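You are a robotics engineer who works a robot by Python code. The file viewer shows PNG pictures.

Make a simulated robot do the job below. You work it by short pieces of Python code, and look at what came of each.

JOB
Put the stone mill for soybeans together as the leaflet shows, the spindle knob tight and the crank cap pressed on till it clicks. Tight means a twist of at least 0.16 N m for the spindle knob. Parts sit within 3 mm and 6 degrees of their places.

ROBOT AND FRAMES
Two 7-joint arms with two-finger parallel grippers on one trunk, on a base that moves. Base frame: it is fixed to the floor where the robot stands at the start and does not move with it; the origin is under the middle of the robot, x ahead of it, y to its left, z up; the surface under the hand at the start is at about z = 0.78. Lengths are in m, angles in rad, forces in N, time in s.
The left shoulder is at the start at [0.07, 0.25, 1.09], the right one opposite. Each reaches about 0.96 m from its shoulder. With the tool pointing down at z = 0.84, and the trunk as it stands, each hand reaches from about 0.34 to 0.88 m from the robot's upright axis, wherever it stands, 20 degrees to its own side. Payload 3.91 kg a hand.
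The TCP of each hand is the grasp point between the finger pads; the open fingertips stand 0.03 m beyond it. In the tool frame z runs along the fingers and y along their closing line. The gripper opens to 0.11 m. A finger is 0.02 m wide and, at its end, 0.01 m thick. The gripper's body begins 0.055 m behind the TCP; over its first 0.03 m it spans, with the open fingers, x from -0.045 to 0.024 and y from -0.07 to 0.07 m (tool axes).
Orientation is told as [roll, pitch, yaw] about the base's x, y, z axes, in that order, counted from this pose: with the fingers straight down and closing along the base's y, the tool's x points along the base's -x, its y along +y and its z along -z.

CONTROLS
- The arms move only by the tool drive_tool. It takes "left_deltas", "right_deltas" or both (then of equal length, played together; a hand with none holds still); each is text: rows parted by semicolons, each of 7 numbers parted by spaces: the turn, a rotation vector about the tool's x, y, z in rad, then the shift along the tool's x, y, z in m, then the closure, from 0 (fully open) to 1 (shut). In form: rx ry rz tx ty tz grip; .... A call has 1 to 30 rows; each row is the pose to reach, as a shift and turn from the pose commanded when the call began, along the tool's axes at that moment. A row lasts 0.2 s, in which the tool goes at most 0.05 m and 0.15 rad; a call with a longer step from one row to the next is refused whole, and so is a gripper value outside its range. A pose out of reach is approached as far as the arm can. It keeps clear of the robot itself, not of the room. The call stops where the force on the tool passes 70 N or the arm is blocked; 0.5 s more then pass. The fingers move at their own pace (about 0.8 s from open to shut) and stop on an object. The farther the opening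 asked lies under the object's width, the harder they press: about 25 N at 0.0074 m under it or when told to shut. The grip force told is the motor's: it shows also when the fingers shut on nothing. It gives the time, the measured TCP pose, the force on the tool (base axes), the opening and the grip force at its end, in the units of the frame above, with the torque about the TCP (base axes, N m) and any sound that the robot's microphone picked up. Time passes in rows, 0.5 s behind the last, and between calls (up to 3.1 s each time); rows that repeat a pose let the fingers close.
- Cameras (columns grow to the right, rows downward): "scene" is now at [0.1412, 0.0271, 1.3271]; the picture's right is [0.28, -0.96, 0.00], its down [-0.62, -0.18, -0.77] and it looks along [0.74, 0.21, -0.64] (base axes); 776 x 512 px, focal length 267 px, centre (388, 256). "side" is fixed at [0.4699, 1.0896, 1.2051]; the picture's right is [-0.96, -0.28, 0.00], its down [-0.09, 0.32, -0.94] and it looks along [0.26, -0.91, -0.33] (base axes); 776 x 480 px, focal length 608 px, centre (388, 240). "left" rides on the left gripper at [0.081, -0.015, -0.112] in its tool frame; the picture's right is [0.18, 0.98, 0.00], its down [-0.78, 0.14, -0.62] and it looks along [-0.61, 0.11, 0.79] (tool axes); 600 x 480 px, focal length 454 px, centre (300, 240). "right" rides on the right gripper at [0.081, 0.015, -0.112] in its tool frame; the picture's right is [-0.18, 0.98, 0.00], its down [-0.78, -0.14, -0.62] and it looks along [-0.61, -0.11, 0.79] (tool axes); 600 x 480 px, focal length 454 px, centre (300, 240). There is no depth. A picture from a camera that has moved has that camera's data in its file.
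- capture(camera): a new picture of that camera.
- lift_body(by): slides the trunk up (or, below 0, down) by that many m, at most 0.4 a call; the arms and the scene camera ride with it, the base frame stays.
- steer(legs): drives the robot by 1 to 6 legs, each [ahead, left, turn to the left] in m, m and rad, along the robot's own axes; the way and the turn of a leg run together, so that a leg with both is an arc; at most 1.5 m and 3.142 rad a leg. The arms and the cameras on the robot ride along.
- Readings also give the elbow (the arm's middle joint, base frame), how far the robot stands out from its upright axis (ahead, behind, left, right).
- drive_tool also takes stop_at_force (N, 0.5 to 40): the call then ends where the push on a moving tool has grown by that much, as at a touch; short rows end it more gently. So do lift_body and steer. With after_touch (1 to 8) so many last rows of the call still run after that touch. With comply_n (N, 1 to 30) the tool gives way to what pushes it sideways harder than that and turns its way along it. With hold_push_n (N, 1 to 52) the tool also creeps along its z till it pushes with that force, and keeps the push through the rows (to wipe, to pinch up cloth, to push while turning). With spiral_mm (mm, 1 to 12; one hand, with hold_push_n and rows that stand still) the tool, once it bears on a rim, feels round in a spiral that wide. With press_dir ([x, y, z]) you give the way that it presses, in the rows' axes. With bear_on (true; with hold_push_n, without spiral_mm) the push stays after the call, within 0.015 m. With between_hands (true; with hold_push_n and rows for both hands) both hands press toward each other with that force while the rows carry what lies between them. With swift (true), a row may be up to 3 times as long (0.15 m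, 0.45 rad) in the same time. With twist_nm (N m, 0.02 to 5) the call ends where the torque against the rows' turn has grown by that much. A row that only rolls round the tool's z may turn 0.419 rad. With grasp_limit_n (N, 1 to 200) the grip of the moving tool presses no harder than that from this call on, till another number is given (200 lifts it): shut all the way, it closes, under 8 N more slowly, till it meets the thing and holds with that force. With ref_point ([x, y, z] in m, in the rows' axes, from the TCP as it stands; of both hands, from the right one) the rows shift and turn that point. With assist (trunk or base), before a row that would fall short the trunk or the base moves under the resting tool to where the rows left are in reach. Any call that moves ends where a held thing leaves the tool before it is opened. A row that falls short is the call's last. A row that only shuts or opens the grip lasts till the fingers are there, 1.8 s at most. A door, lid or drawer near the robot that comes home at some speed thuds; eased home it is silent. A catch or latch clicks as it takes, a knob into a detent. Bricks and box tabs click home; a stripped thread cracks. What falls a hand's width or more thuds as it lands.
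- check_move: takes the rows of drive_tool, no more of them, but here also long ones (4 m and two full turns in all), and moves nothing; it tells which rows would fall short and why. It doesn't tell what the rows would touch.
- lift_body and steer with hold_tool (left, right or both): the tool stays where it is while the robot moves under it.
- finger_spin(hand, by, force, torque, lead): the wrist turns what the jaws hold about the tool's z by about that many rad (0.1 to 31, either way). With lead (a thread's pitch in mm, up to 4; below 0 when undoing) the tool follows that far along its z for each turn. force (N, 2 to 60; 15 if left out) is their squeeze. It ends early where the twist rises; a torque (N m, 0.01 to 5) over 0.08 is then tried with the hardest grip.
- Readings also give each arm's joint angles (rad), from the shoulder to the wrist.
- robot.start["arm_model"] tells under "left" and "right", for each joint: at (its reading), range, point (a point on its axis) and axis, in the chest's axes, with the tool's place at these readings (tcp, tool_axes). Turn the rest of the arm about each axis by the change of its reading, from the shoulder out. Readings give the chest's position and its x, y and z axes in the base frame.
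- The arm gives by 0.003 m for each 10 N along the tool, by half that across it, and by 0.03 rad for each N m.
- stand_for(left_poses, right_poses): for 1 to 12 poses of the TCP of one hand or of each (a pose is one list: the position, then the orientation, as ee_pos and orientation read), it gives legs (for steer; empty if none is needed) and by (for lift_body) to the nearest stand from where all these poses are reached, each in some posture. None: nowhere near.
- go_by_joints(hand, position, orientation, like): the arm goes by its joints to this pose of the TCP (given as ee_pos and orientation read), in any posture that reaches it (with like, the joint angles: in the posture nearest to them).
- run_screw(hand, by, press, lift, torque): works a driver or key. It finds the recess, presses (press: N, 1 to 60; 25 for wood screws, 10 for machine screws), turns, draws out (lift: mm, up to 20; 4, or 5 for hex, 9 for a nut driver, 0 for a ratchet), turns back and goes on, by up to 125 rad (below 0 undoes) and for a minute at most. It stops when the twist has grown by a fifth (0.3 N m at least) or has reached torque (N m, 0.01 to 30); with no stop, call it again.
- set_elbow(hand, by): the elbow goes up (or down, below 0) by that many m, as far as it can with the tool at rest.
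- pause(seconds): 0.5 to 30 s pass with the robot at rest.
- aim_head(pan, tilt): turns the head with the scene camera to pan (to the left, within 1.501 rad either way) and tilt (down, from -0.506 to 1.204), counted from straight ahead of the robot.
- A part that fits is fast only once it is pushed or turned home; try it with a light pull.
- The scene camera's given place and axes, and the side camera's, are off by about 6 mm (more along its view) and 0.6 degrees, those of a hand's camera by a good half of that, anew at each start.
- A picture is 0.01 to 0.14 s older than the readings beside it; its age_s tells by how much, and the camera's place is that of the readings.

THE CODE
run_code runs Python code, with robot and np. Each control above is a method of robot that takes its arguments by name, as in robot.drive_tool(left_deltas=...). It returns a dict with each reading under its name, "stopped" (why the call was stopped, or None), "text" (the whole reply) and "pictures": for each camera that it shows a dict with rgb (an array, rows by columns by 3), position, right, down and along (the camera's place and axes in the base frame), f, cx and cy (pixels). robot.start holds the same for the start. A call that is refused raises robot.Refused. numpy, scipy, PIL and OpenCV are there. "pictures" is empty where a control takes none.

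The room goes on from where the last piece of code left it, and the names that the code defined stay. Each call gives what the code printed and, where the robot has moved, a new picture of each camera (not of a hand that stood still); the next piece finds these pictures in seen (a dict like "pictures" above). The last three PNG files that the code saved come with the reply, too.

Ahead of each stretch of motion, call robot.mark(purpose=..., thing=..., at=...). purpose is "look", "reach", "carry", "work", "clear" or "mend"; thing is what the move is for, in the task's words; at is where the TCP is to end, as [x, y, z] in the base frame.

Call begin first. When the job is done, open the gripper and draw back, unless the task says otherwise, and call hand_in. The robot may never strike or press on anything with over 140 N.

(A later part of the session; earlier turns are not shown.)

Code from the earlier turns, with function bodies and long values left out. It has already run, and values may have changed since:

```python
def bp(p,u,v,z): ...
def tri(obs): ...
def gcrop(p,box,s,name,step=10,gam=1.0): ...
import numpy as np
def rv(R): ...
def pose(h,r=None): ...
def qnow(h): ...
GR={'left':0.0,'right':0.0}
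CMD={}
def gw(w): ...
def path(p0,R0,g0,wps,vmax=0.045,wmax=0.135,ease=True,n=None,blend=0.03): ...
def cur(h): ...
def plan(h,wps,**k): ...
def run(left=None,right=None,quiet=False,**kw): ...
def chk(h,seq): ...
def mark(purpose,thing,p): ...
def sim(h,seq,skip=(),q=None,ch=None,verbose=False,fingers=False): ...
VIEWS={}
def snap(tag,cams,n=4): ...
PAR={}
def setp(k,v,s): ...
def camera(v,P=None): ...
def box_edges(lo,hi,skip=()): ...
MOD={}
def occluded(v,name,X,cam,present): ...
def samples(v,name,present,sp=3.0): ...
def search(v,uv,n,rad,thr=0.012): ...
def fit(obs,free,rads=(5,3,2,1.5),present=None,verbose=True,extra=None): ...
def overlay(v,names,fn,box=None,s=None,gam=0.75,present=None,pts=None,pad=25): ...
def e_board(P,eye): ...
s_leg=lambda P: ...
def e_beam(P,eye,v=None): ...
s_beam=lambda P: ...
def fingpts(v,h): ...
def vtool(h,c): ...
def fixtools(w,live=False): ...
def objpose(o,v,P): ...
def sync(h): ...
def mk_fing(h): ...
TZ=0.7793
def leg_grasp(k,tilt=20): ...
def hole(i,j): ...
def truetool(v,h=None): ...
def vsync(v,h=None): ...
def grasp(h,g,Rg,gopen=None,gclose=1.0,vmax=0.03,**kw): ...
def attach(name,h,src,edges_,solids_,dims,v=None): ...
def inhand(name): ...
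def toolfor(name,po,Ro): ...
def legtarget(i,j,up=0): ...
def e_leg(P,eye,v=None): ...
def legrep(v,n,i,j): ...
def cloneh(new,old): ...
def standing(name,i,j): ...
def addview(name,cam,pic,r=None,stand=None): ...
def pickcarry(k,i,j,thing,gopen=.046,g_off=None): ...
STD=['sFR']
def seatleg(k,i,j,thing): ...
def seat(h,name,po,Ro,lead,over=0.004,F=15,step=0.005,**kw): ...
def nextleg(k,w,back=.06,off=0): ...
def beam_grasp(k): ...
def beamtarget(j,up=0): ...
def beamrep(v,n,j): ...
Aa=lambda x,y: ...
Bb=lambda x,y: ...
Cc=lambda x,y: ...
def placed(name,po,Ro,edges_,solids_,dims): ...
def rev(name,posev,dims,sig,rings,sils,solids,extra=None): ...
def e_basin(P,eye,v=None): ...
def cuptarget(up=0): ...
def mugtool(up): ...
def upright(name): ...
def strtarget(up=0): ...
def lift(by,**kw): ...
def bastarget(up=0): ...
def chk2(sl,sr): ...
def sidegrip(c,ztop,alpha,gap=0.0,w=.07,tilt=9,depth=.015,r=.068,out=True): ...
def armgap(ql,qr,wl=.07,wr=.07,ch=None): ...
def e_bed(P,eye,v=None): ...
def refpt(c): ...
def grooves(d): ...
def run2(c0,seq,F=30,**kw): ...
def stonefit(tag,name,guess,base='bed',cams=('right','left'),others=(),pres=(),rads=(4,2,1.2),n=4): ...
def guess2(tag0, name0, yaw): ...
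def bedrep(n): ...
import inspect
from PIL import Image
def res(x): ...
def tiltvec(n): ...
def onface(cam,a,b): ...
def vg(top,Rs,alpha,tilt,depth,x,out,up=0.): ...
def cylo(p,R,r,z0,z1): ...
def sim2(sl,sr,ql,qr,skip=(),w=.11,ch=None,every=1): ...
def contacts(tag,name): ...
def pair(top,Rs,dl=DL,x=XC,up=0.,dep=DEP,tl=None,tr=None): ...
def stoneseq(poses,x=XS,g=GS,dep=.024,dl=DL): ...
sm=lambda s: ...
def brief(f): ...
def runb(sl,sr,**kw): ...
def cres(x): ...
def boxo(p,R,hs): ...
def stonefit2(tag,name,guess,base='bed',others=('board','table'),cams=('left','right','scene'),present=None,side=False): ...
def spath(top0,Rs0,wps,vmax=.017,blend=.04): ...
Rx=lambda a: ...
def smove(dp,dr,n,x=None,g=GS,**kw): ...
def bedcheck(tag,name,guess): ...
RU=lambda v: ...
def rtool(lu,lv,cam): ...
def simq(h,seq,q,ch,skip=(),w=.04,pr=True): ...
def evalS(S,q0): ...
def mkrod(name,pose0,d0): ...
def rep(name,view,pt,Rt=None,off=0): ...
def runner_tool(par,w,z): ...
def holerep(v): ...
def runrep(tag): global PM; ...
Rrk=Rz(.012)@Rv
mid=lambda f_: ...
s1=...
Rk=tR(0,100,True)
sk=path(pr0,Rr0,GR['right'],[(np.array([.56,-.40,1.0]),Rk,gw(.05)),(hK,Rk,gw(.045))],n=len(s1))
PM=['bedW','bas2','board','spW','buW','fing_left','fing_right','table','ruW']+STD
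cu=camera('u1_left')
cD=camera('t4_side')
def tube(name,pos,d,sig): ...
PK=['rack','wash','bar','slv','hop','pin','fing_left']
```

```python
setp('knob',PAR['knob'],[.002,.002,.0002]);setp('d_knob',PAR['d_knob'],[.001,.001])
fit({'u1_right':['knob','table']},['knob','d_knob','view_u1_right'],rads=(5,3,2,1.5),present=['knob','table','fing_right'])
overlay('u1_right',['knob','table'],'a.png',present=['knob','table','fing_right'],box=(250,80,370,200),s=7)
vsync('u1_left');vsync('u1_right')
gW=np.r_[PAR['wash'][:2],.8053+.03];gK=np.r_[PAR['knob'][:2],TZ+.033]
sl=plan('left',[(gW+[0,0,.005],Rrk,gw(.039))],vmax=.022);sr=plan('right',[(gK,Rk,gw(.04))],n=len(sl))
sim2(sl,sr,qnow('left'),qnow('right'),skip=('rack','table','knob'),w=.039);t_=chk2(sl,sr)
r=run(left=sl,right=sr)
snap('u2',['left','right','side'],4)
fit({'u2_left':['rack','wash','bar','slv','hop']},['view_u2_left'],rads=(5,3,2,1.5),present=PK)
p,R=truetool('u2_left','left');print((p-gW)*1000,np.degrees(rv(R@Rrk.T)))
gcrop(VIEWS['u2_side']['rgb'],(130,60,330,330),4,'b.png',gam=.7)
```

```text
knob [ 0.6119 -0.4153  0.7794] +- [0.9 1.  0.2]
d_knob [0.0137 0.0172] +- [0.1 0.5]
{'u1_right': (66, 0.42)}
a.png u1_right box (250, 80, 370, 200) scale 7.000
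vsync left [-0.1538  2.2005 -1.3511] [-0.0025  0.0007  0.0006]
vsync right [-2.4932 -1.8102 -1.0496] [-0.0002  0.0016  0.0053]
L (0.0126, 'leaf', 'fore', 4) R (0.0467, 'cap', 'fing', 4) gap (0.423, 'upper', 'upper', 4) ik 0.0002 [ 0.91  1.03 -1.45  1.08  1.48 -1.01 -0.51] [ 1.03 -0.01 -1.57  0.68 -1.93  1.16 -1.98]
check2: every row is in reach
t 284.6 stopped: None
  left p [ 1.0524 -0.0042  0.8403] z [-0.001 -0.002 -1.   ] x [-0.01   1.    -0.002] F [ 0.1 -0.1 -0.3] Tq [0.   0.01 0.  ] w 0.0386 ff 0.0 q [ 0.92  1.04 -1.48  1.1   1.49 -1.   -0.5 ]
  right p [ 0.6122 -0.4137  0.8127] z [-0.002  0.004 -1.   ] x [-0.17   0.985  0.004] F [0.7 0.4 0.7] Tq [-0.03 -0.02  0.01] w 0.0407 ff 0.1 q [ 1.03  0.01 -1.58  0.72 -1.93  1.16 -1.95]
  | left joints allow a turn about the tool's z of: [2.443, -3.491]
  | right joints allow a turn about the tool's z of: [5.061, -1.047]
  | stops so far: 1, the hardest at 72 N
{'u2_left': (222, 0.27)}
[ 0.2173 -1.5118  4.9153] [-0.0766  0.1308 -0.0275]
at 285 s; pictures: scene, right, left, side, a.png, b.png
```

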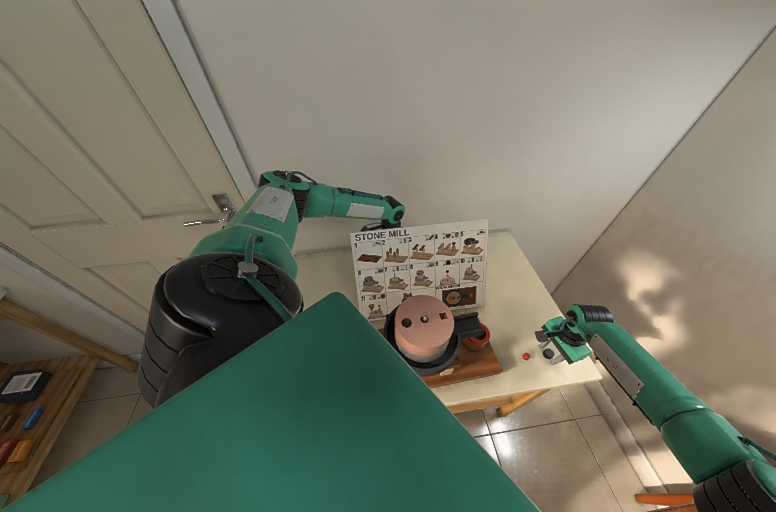

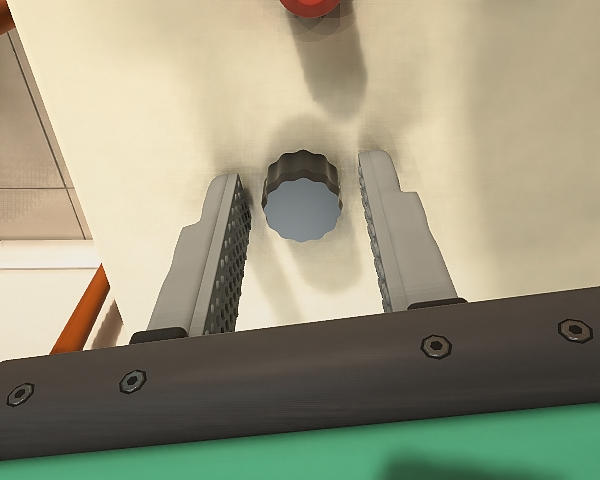

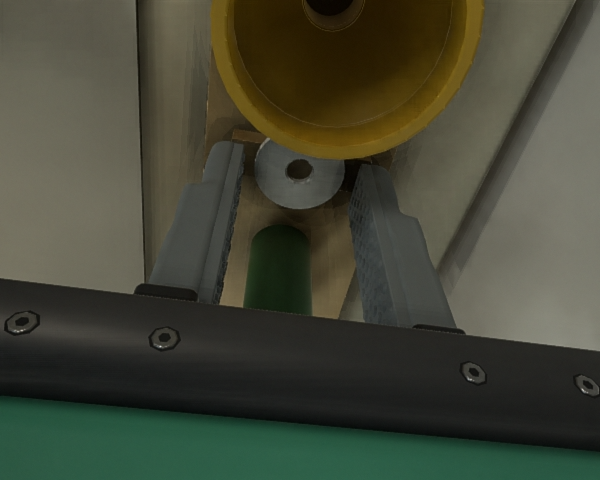

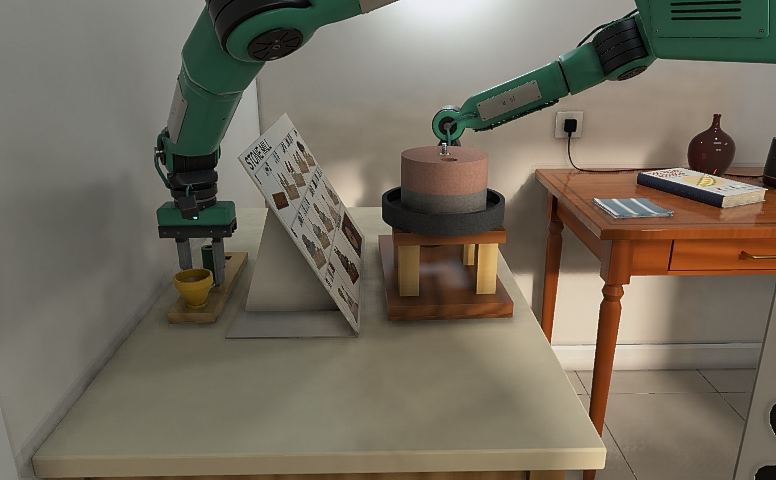

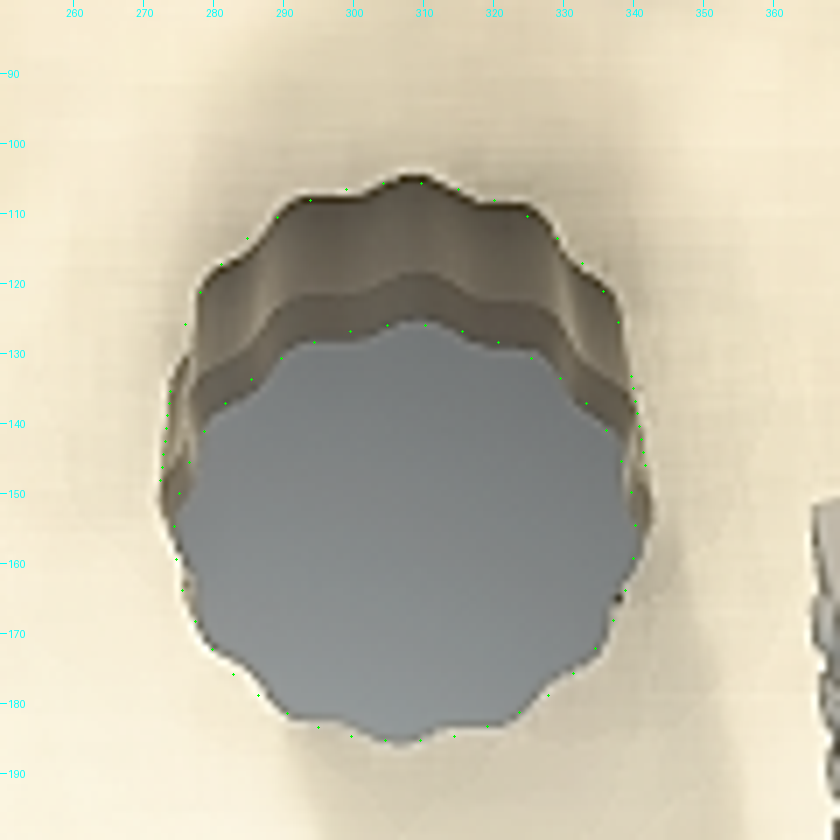

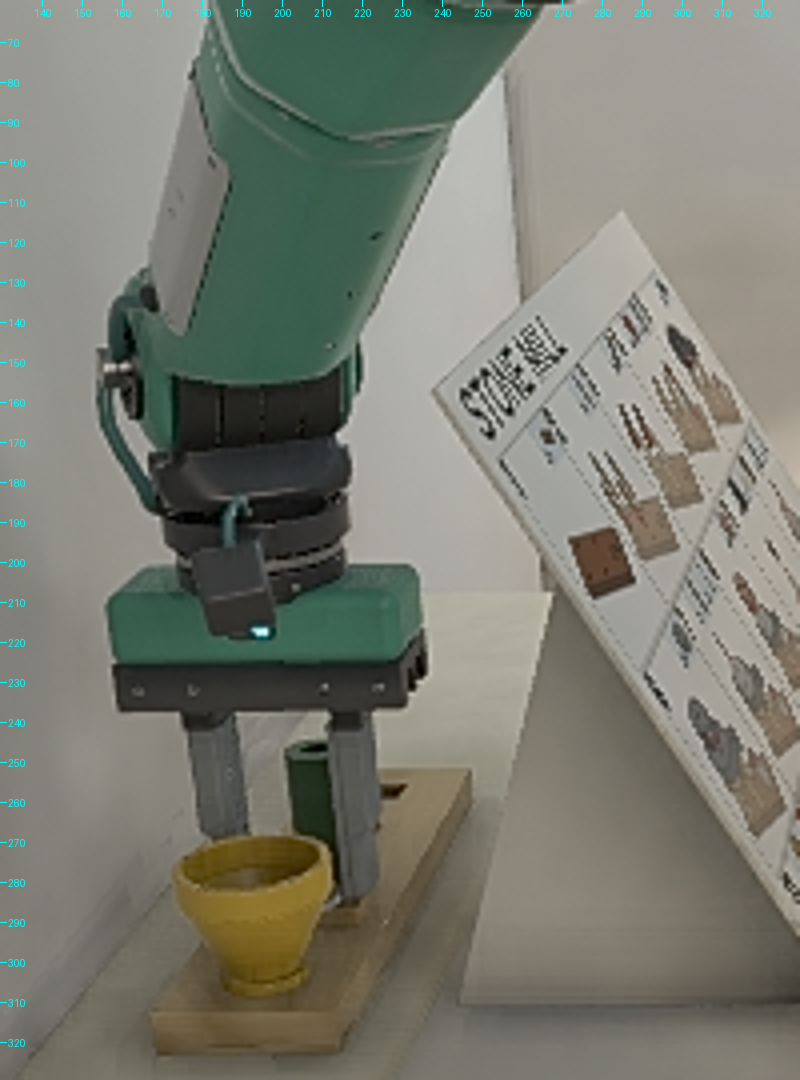

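```python
import inspect
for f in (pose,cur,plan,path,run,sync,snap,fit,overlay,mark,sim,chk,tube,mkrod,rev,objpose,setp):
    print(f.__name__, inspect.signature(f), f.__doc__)
print(list(VIEWS)[-12:])
for k in ('wash','slv','pin','hop','cap','knob','fing_left','fing_right','ruW','spW','buW','bar'):
    print(k, PAR.get(k), {kk:(vv if kk in('pose','dims','hand') else '.') for kk,vv in MOD[k].items()} if k in MOD else None)
print([k for k in PAR])
Image.fromarray(VIEWS['u2_left']['rgb']).resize((1200,960),Image.BICUBIC).save('a.png')
Image.fromarray(VIEWS['u2_right']['rgb']).resize((1200,960),Image.BICUBIC).save('b.png')
import os;print([f for f in os.listdir('.') if f.endswith('png')][:80])
```

```text
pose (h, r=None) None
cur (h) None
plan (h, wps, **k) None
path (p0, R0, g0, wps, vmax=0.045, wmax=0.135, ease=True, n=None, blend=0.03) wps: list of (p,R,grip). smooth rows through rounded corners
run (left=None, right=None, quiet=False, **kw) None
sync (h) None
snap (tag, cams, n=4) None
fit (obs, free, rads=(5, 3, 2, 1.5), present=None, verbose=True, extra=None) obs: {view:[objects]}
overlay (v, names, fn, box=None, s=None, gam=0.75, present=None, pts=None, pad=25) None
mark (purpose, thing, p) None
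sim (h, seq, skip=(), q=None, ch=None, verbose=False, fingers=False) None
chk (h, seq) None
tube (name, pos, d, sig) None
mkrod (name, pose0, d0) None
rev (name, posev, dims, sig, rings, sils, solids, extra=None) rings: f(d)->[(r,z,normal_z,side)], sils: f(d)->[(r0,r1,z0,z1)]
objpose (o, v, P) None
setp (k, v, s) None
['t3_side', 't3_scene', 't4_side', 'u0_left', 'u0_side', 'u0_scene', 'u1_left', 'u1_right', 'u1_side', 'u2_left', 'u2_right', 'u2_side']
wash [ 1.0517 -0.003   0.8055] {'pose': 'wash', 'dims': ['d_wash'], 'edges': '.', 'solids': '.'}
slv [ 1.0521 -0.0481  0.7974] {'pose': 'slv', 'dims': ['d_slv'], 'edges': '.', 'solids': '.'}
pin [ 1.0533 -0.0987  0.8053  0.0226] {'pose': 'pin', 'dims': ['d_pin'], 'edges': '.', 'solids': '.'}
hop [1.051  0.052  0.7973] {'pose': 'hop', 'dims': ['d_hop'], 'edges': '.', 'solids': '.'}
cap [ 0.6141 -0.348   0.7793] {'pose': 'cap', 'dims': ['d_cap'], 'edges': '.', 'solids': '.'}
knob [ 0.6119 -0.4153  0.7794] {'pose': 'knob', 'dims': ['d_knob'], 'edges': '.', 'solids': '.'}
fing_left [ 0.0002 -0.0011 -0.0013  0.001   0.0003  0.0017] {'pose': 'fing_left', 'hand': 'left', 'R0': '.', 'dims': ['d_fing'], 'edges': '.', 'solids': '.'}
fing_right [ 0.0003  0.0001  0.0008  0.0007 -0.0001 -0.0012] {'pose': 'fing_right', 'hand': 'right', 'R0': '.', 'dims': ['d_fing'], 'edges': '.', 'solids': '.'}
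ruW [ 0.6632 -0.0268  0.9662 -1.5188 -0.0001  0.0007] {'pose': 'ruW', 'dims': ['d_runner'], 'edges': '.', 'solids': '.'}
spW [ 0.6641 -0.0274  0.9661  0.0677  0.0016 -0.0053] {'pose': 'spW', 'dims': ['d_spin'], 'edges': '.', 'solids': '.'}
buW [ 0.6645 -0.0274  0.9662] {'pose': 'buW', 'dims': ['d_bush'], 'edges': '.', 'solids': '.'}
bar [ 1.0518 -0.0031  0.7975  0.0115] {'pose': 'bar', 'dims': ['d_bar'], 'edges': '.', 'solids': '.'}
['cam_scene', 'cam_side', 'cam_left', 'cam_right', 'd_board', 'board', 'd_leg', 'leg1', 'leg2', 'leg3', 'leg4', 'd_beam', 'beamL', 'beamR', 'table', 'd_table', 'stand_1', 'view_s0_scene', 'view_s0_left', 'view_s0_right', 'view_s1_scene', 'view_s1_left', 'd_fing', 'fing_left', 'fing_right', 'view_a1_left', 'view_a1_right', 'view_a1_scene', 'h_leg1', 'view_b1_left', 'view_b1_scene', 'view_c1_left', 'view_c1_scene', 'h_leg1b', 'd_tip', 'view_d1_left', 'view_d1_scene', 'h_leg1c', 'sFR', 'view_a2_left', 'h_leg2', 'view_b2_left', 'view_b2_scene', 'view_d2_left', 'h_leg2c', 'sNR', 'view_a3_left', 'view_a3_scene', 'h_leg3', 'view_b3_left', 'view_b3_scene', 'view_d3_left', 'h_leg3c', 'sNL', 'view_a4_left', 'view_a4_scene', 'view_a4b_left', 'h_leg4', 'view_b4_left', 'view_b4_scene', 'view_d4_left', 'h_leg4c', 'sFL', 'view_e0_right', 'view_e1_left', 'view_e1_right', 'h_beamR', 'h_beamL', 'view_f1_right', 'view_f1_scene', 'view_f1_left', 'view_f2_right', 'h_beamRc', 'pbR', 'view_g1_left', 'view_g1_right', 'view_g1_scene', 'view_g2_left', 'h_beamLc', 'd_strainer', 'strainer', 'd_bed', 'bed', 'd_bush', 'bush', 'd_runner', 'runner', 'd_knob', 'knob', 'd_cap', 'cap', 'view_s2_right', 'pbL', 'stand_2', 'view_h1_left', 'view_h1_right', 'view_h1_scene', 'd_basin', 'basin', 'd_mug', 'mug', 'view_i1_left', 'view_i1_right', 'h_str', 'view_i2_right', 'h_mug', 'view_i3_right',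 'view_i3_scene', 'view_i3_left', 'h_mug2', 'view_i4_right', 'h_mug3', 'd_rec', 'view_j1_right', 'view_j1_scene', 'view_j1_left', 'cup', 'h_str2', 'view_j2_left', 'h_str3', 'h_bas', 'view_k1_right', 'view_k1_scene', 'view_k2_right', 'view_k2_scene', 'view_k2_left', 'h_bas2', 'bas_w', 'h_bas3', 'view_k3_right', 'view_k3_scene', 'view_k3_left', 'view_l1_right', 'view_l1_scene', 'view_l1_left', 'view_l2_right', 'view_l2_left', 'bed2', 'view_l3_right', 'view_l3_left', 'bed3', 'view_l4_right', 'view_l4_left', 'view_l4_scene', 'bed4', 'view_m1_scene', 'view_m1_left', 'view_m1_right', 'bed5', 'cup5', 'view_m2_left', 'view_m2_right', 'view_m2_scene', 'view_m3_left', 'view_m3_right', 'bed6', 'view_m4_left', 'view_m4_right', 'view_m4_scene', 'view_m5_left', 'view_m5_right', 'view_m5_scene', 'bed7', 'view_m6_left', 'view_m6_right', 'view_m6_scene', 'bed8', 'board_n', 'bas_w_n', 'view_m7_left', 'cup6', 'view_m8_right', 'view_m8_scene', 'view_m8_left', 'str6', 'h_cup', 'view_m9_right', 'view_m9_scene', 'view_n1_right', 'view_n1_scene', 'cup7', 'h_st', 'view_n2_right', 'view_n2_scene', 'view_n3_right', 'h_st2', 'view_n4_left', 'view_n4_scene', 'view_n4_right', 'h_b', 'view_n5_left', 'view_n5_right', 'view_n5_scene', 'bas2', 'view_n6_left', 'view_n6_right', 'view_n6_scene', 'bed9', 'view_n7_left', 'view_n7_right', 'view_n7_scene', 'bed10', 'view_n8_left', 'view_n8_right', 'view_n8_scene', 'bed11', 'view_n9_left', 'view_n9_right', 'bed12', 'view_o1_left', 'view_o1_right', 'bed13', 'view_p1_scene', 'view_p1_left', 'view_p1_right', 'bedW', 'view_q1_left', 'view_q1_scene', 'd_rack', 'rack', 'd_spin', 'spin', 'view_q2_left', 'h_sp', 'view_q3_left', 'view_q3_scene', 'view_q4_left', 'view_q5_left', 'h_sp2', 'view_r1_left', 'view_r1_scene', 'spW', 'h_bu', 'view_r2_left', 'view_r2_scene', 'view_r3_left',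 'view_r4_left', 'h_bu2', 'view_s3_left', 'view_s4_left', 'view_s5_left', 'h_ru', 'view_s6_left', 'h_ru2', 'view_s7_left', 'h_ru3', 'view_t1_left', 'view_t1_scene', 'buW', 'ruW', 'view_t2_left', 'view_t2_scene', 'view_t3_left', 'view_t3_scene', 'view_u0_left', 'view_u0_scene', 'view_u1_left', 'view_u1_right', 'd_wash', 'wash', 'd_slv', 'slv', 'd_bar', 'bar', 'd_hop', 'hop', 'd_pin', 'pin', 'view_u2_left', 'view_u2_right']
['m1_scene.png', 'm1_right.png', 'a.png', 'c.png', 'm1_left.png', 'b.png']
at 285 s; pictures: a.png, b.png
```

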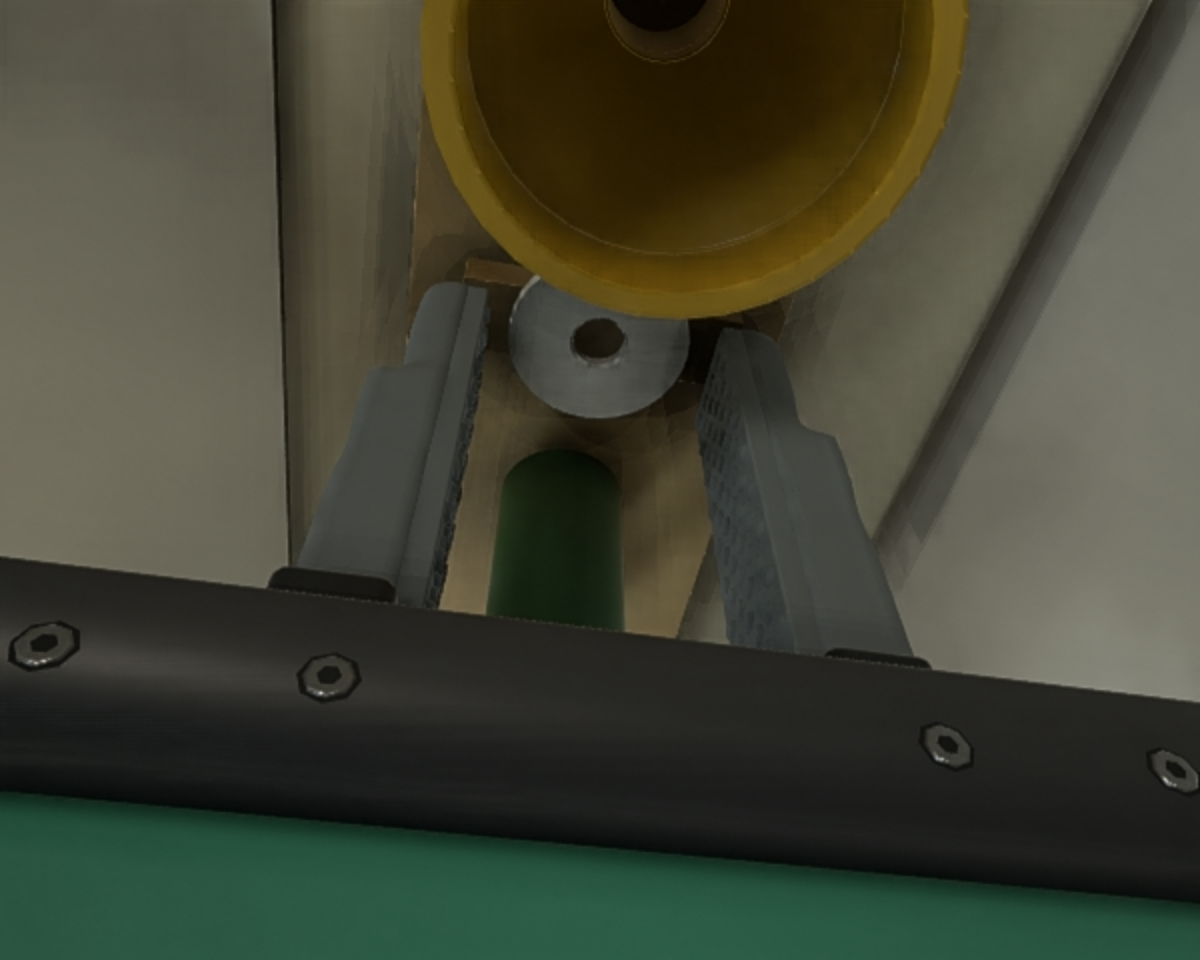

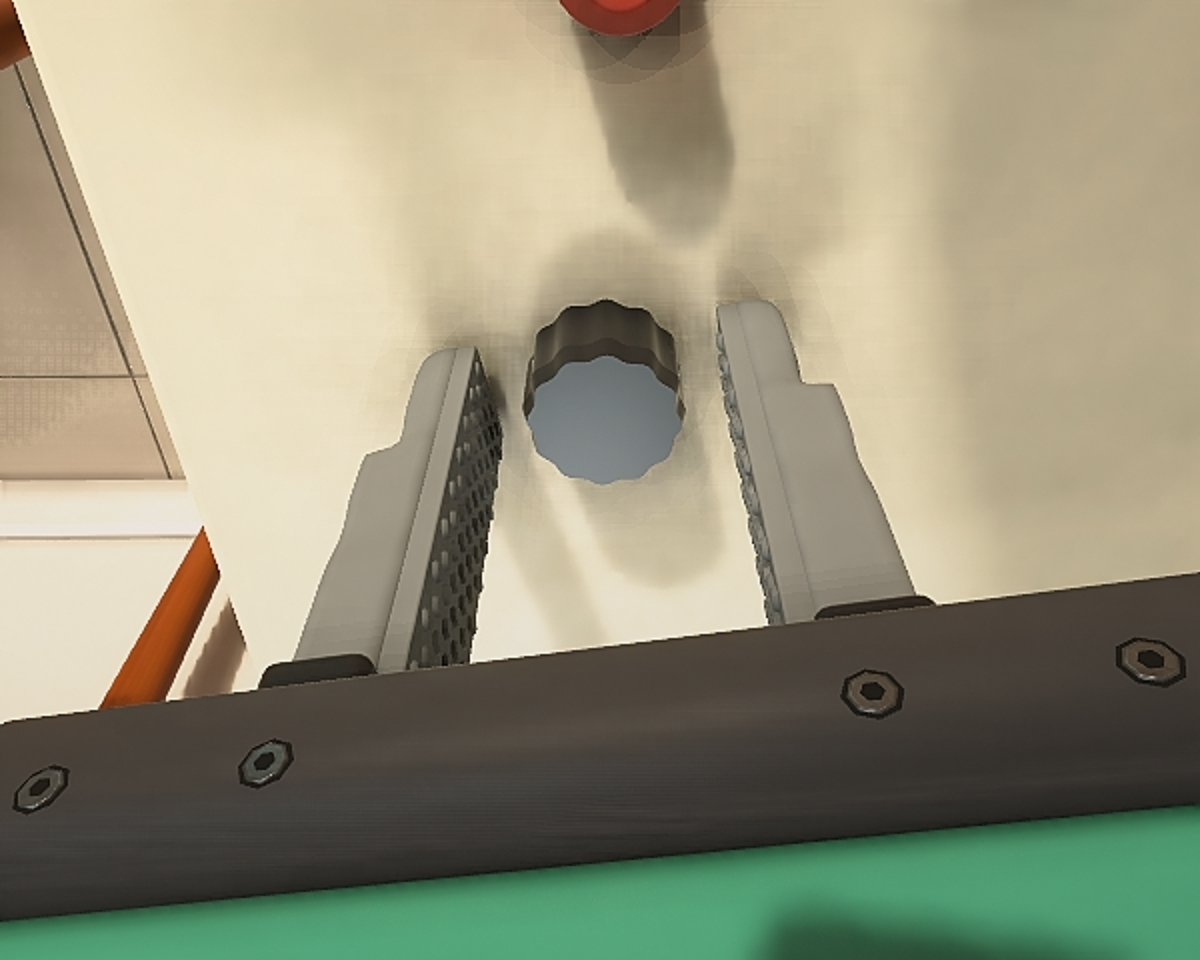

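```python
print(PAR['d_wash'],PAR['d_bar'],PAR['d_knob'],PAR['d_fing'])
print(MOD['wash']['edges'](PAR['d_wash']) if callable(MOD['wash']['edges']) else MOD['wash']['edges'])
overlay('u2_left',['wash','bar','slv','hop','fing_left'],'a.png',box=(180,90,420,280),s=5,present=PK)
p,R=truetool('u2_left');print((p-gW)*1000,np.degrees(rv(R@Rrk.T)))
Image.fromarray(VIEWS['u2_side']['rgb']).resize((1552,960),Image.BICUBIC).save('b.png')
```

```text
[0.0162 0.0023 0.0045] [0.025  0.007  0.0078] [0.0137 0.0172] [0.01   0.0298 0.0006 0.01  ]
Traceback (most recent call last):
  File "code174", line 2, in <module>
    print(MOD['wash']['edges'](PAR['d_wash']) if callable(MOD['wash']['edges']) else MOD['wash']['edges'])
          ~~~~~~~~~~~~~~~~~~~~^^^^^^^^^^^^^^^
TypeError: rev.<locals>.e() missing 1 required positional argument: 'eye'
at 285 s; pictures: none, as the robot has not moved
```

```python
overlay('u2_left',['wash','bar','slv','hop','fing_left'],'a.png',box=(180,90,420,280),s=5,present=PK)
p,R=truetool('u2_left');print((p-gW)*1000,np.degrees(rv(R@Rrk.T)))
Image.fromarray(VIEWS['u2_side']['rgb']).resize((1552,960),Image.BICUBIC).save('b.png')
gcrop(VIEWS['u2_left'],(210,110,400,230),7,'c.png',gam=.6)
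```

```text
a.png u2_left box (180, 90, 420, 280) scale 5.000
[ 0.2173 -1.5118  4.9153] [-0.0766  0.1308 -0.0275]
at 285 s; pictures: a.png, b.png, c.png
```

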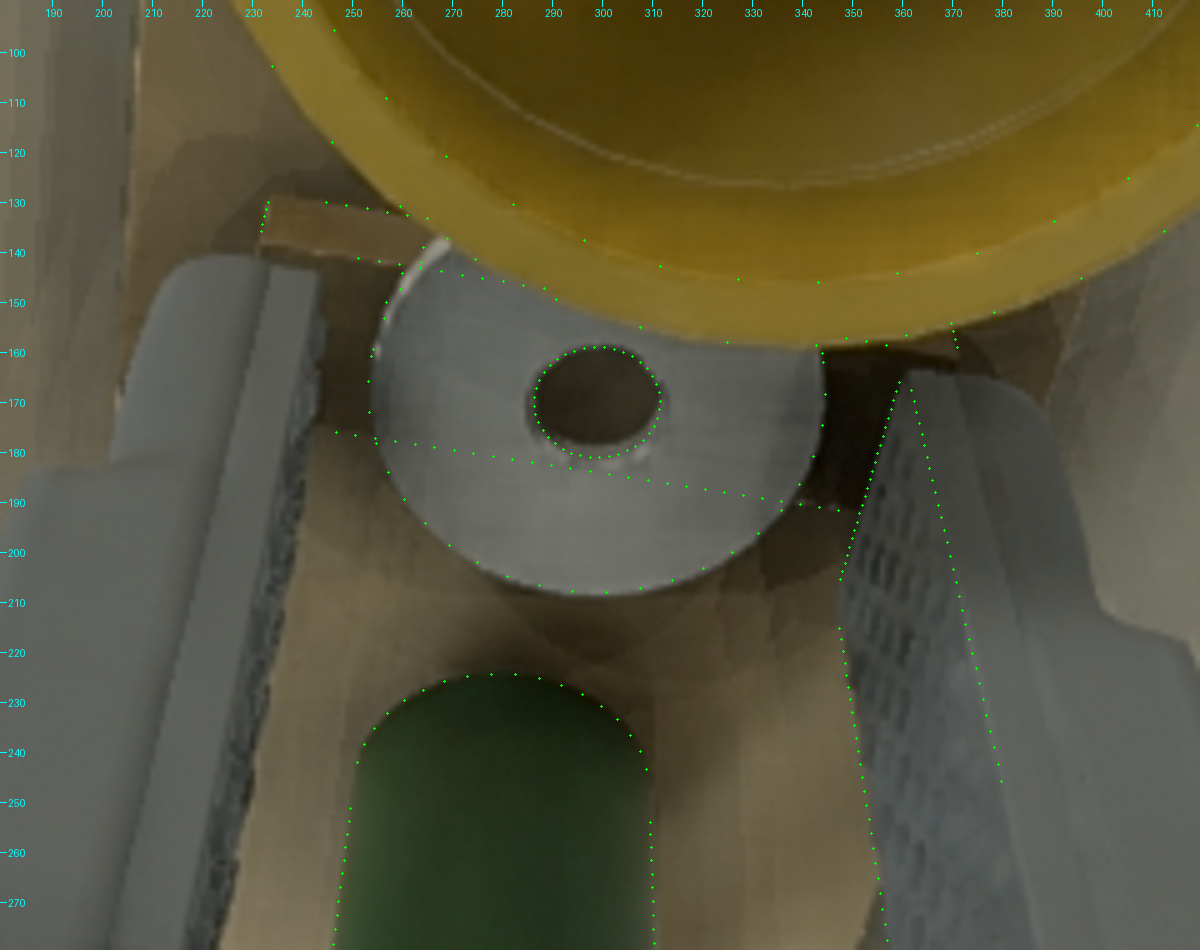

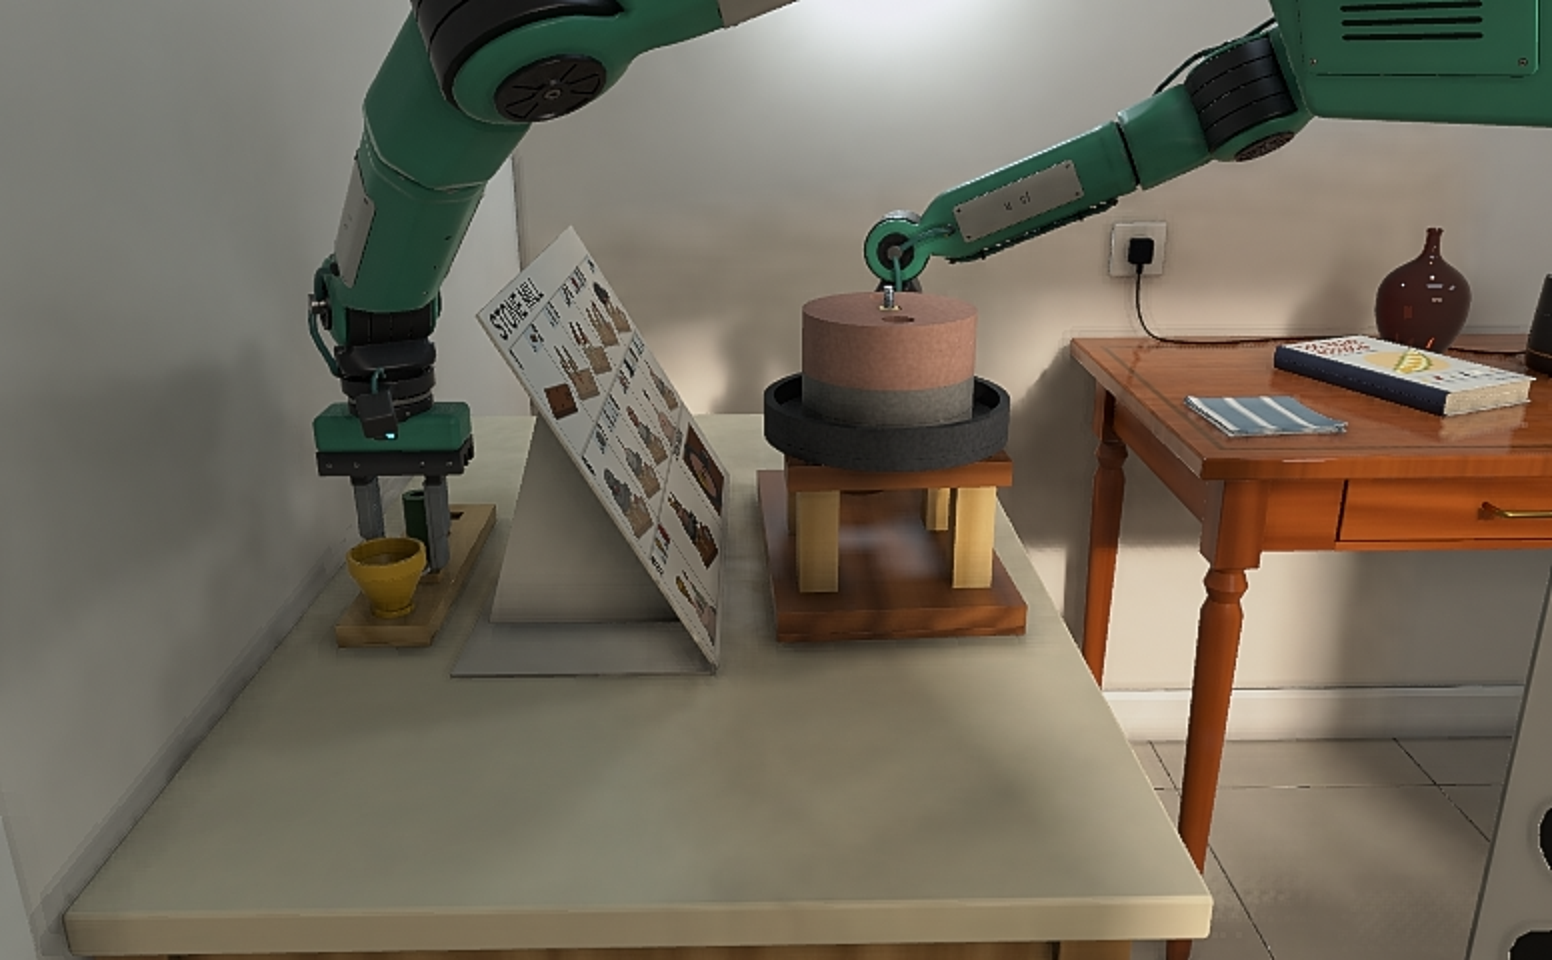

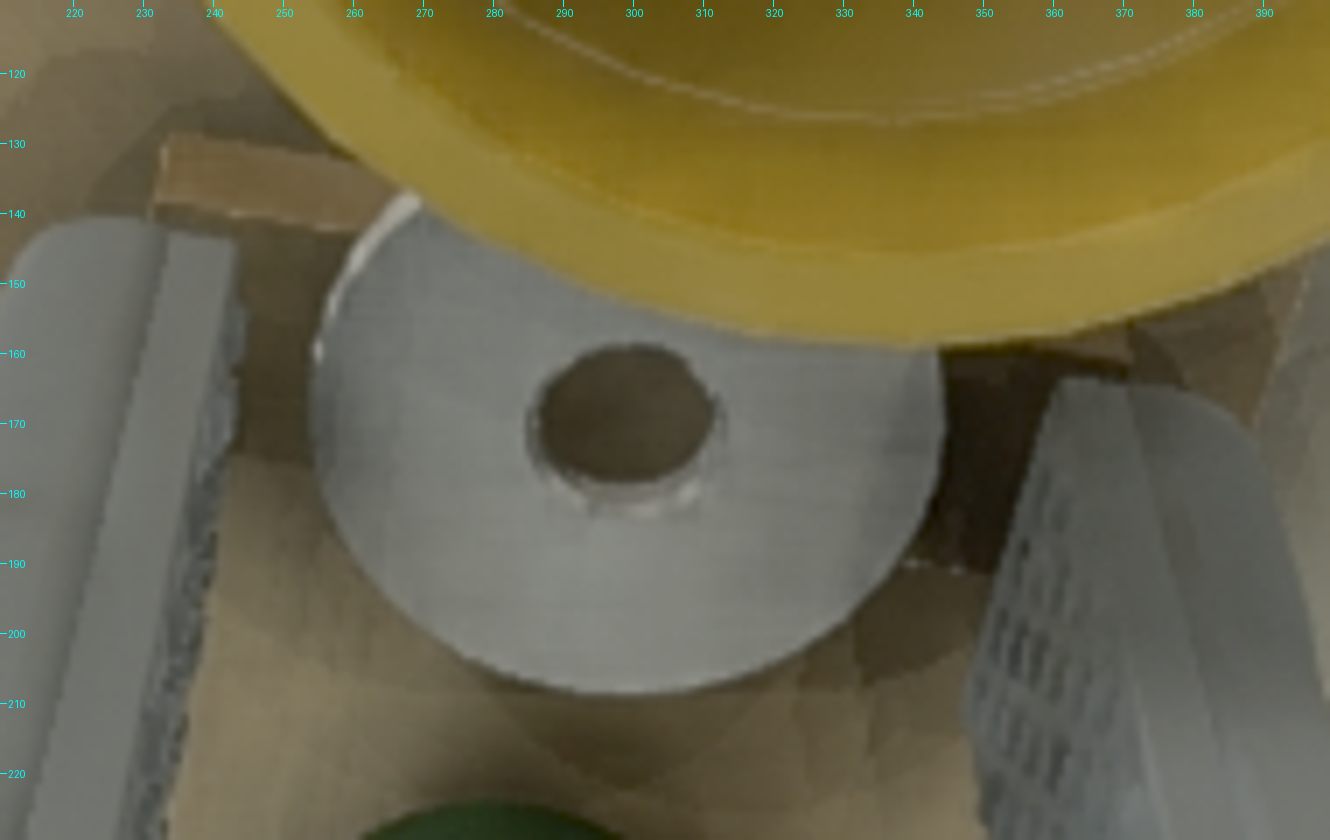

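```python
print(PAR['view_u2_right'])
k0=PAR['knob'].copy()
fit({'u2_right':['knob','cap','fing_right'],'u1_right':['knob','cap','fing_right']},['view_u2_right','view_u1_right'],present=['knob','cap','fing_right'])
overlay('u2_right',['knob','cap','fing_right'],'a.png',box=(200,110,420,290),s=5,present=['knob','cap','fing_right'])
p,R=truetool('u2_right');print((p-gK)*1000,np.degrees(rv(R@Rk.T)),PAR['view_u2_right'])
```

```text
[0. 0. 0. 0. 0. 0.]
{'u2_right': (148, 0.53), 'u1_right': (217, 0.46)}
a.png u2_right box (200, 110, 420, 290) scale 5.000
[0.0658 1.4166 0.2142] [ 0.3823  0.0135 -0.1102] [-0.     -0.0004  0.0012  0.0002  0.0001  0.0004]
at 285 s; pictures: a.png
```

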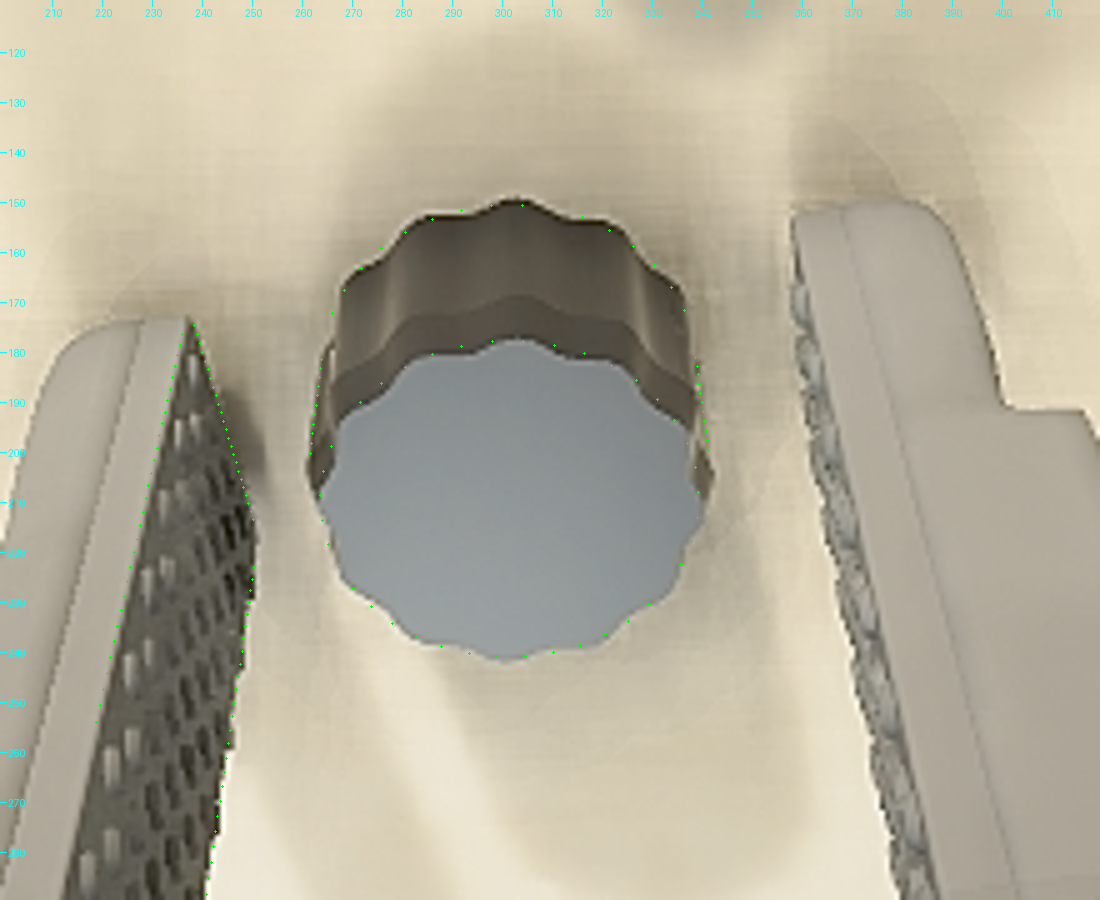

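```python
vsync('u2_left');vsync('u2_right')
mark('reach','washer',gW)
gl,gr=GR['left'],GR['right']
sl=[(gW+[0,0,z],Rrk,gl) for z in (.003,.0015,.0005,-.0005,-.0012)]
sr=[(gK,Rk,gr)]*5
r=run(left=sl,right=sr,stop_at_force=3)
snap('u3',['left','right'])
fit({'u3_left':['wash','bar','slv','hop','fing_left']},['view_u3_left'],present=PK)
p,R=truetool('u3_left');print((p-gW)*1000,np.degrees(rv(R@Rrk.T)))
fit({'u3_right':['knob','cap','fing_right']},['view_u3_right'],present=['knob','cap','fing_right'])
p,R=truetool('u3_right');print((p-gK)*1000,np.degrees(rv(R@Rk.T)))
overlay('u3_left',['wash','bar','slv','hop','fing_left'],'a.png',box=(180,90,420,280),s=5,present=PK)
```

```text
vsync left [ 0.2173 -1.5118 -0.0847] [-0.0013  0.0023 -0.0005]
vsync right [0.0658 1.4166 0.2142] [ 0.0067  0.0002 -0.0019]
t 286.3 stopped: stopped in row 5 (left hand): the force on the tool changed by as much as was asked; the commanded pose now lies on the row's line, as far along as the tool got
  left p [ 1.0516 -0.0038  0.836 ] z [-0.001 -0.    -1.   ] x [-0.012  1.    -0.   ] F [-0.6  0.1  1. ] Tq [0.03 0.   0.01] w 0.0385 ff 0.0 q [ 0.92  1.03 -1.48  1.08  1.49 -1.   -0.5 ]
  right p [ 0.6127 -0.4155  0.813 ] z [-0.003 -0.005 -1.   ] x [-0.17   0.985 -0.004] F [-0.7  0.3 -0.4] Tq [-0.04  0.02  0.02] w 0.0407 ff 0.1 q [ 1.03  0.   -1.58  0.71 -1.94  1.16 -1.95]
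  | left joints allow a turn about the tool's z of: [2.443, -3.491]
  | right joints allow a turn about the tool's z of: [5.061, -1.047]
  | stops so far: 1, the hardest at 72 N
  | stopped in row 5 (left hand): the force on the tool changed by as much as was asked; the commanded pose now lies on the row's line, as far along as the tool got
{'u3_left': (244, 0.26)}
[-0.1683 -0.7157  0.6653] [ 0.0021 -0.0328 -0.0405]
{'u3_right': (146, 0.52)}
[ 0.493  -0.4737 -0.1408] [-0.2002  0.197  -0.134 ]
a.png u3_left box (180, 90, 420, 280) scale 5.000
at 286 s; pictures: scene, left, side, a.png
```

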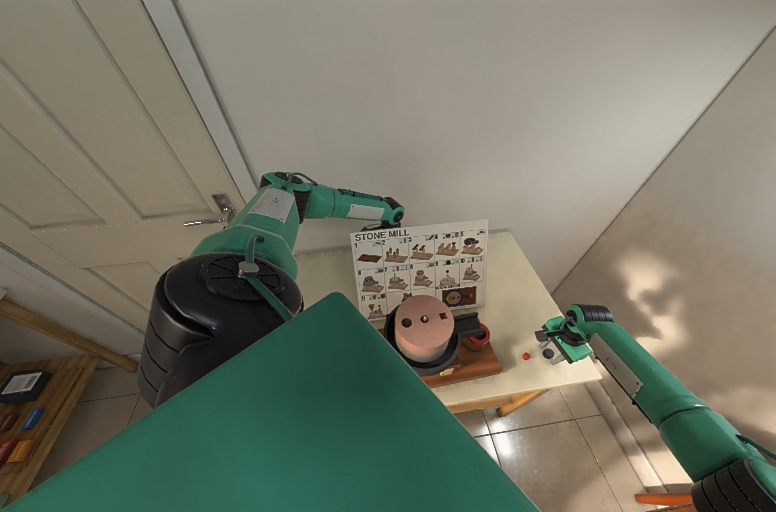

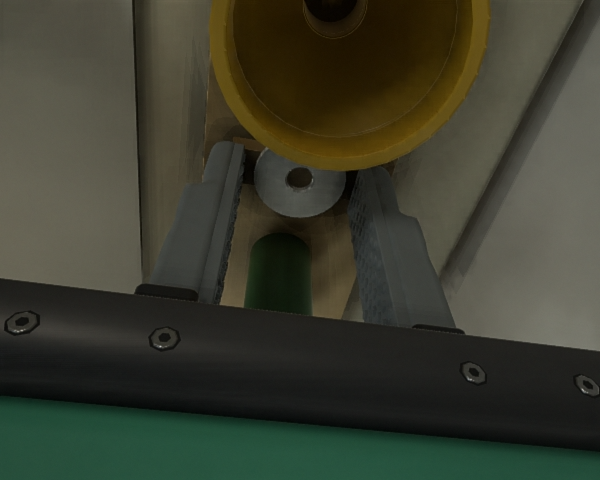

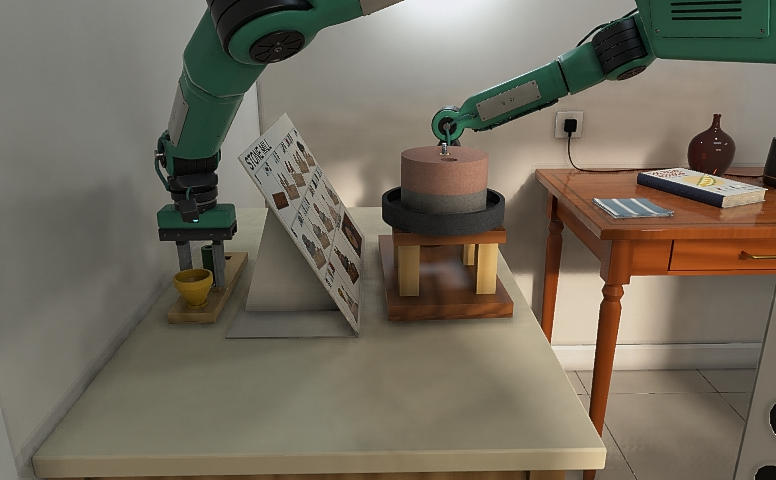

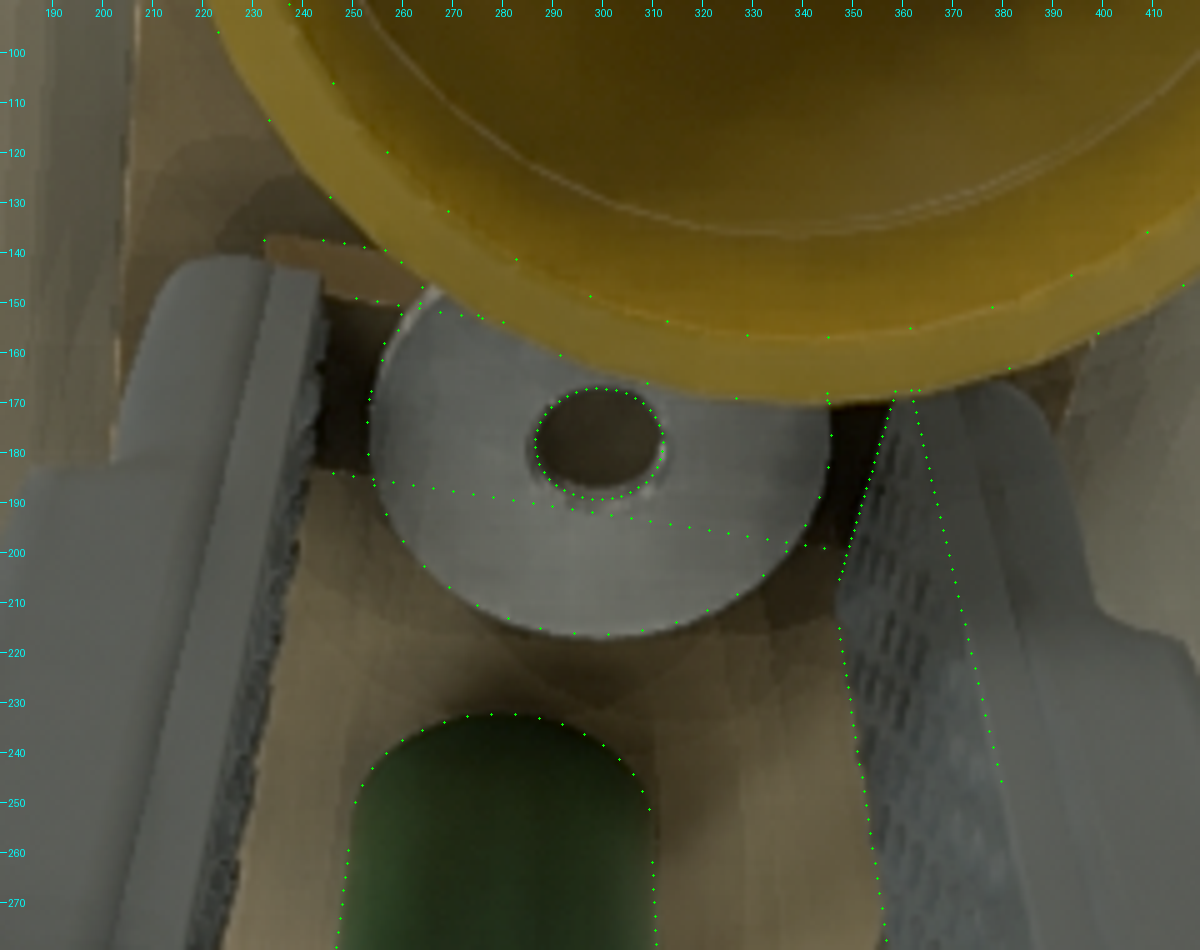

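```python
vsync('u3_left');vsync('u3_right')
pl,Rl=CMD['left'];pr,Rr=CMD['right']
sl=[(pl+[0,0,-.0002],Rl,g) for g in (gw(.033),gw(.026),gw(.024),gw(.024))]
sr=[(pr,Rr,g) for g in (gw(.030),gw(.021),gw(.018),gw(.018))]
r=run(left=sl,right=sr,grasp_limit_n=200)
snap('u4',['left','right'])
gcrop(VIEWS['u4_left'],(210,110,400,250),6,'a.png',gam=.6)
gcrop(VIEWS['u4_right'],(210,110,400,260),6,'b.png',gam=.8)
```

```text
t 287.9 stopped: None
  left p [ 1.0519 -0.0034  0.836 ] z [-0.001 -0.    -1.   ] x [-0.012  1.    -0.   ] F [1.1 0.3 2.3] Tq [ 0.03 -0.05  0.01] w 0.031 ff 25.2 q [ 0.92  1.03 -1.48  1.08  1.48 -1.   -0.5 ]
  right p [ 0.6122 -0.4158  0.8127] z [-0.003 -0.005 -1.   ] x [-0.17   0.985 -0.004] F [ 0.5  0.8 -0.3] Tq [ 0.03  0.   -0.01] w 0.0271 ff 24.2 q [ 1.03  0.01 -1.58  0.71 -1.94  1.16 -1.95]
  | left joints allow a turn about the tool's z of: [2.443, -3.491]
  | right joints allow a turn about the tool's z of: [5.061, -1.047]
  | stops so far: 1, the hardest at 72 N
at 288 s; pictures: scene, right, left, side, a.png, b.png
```

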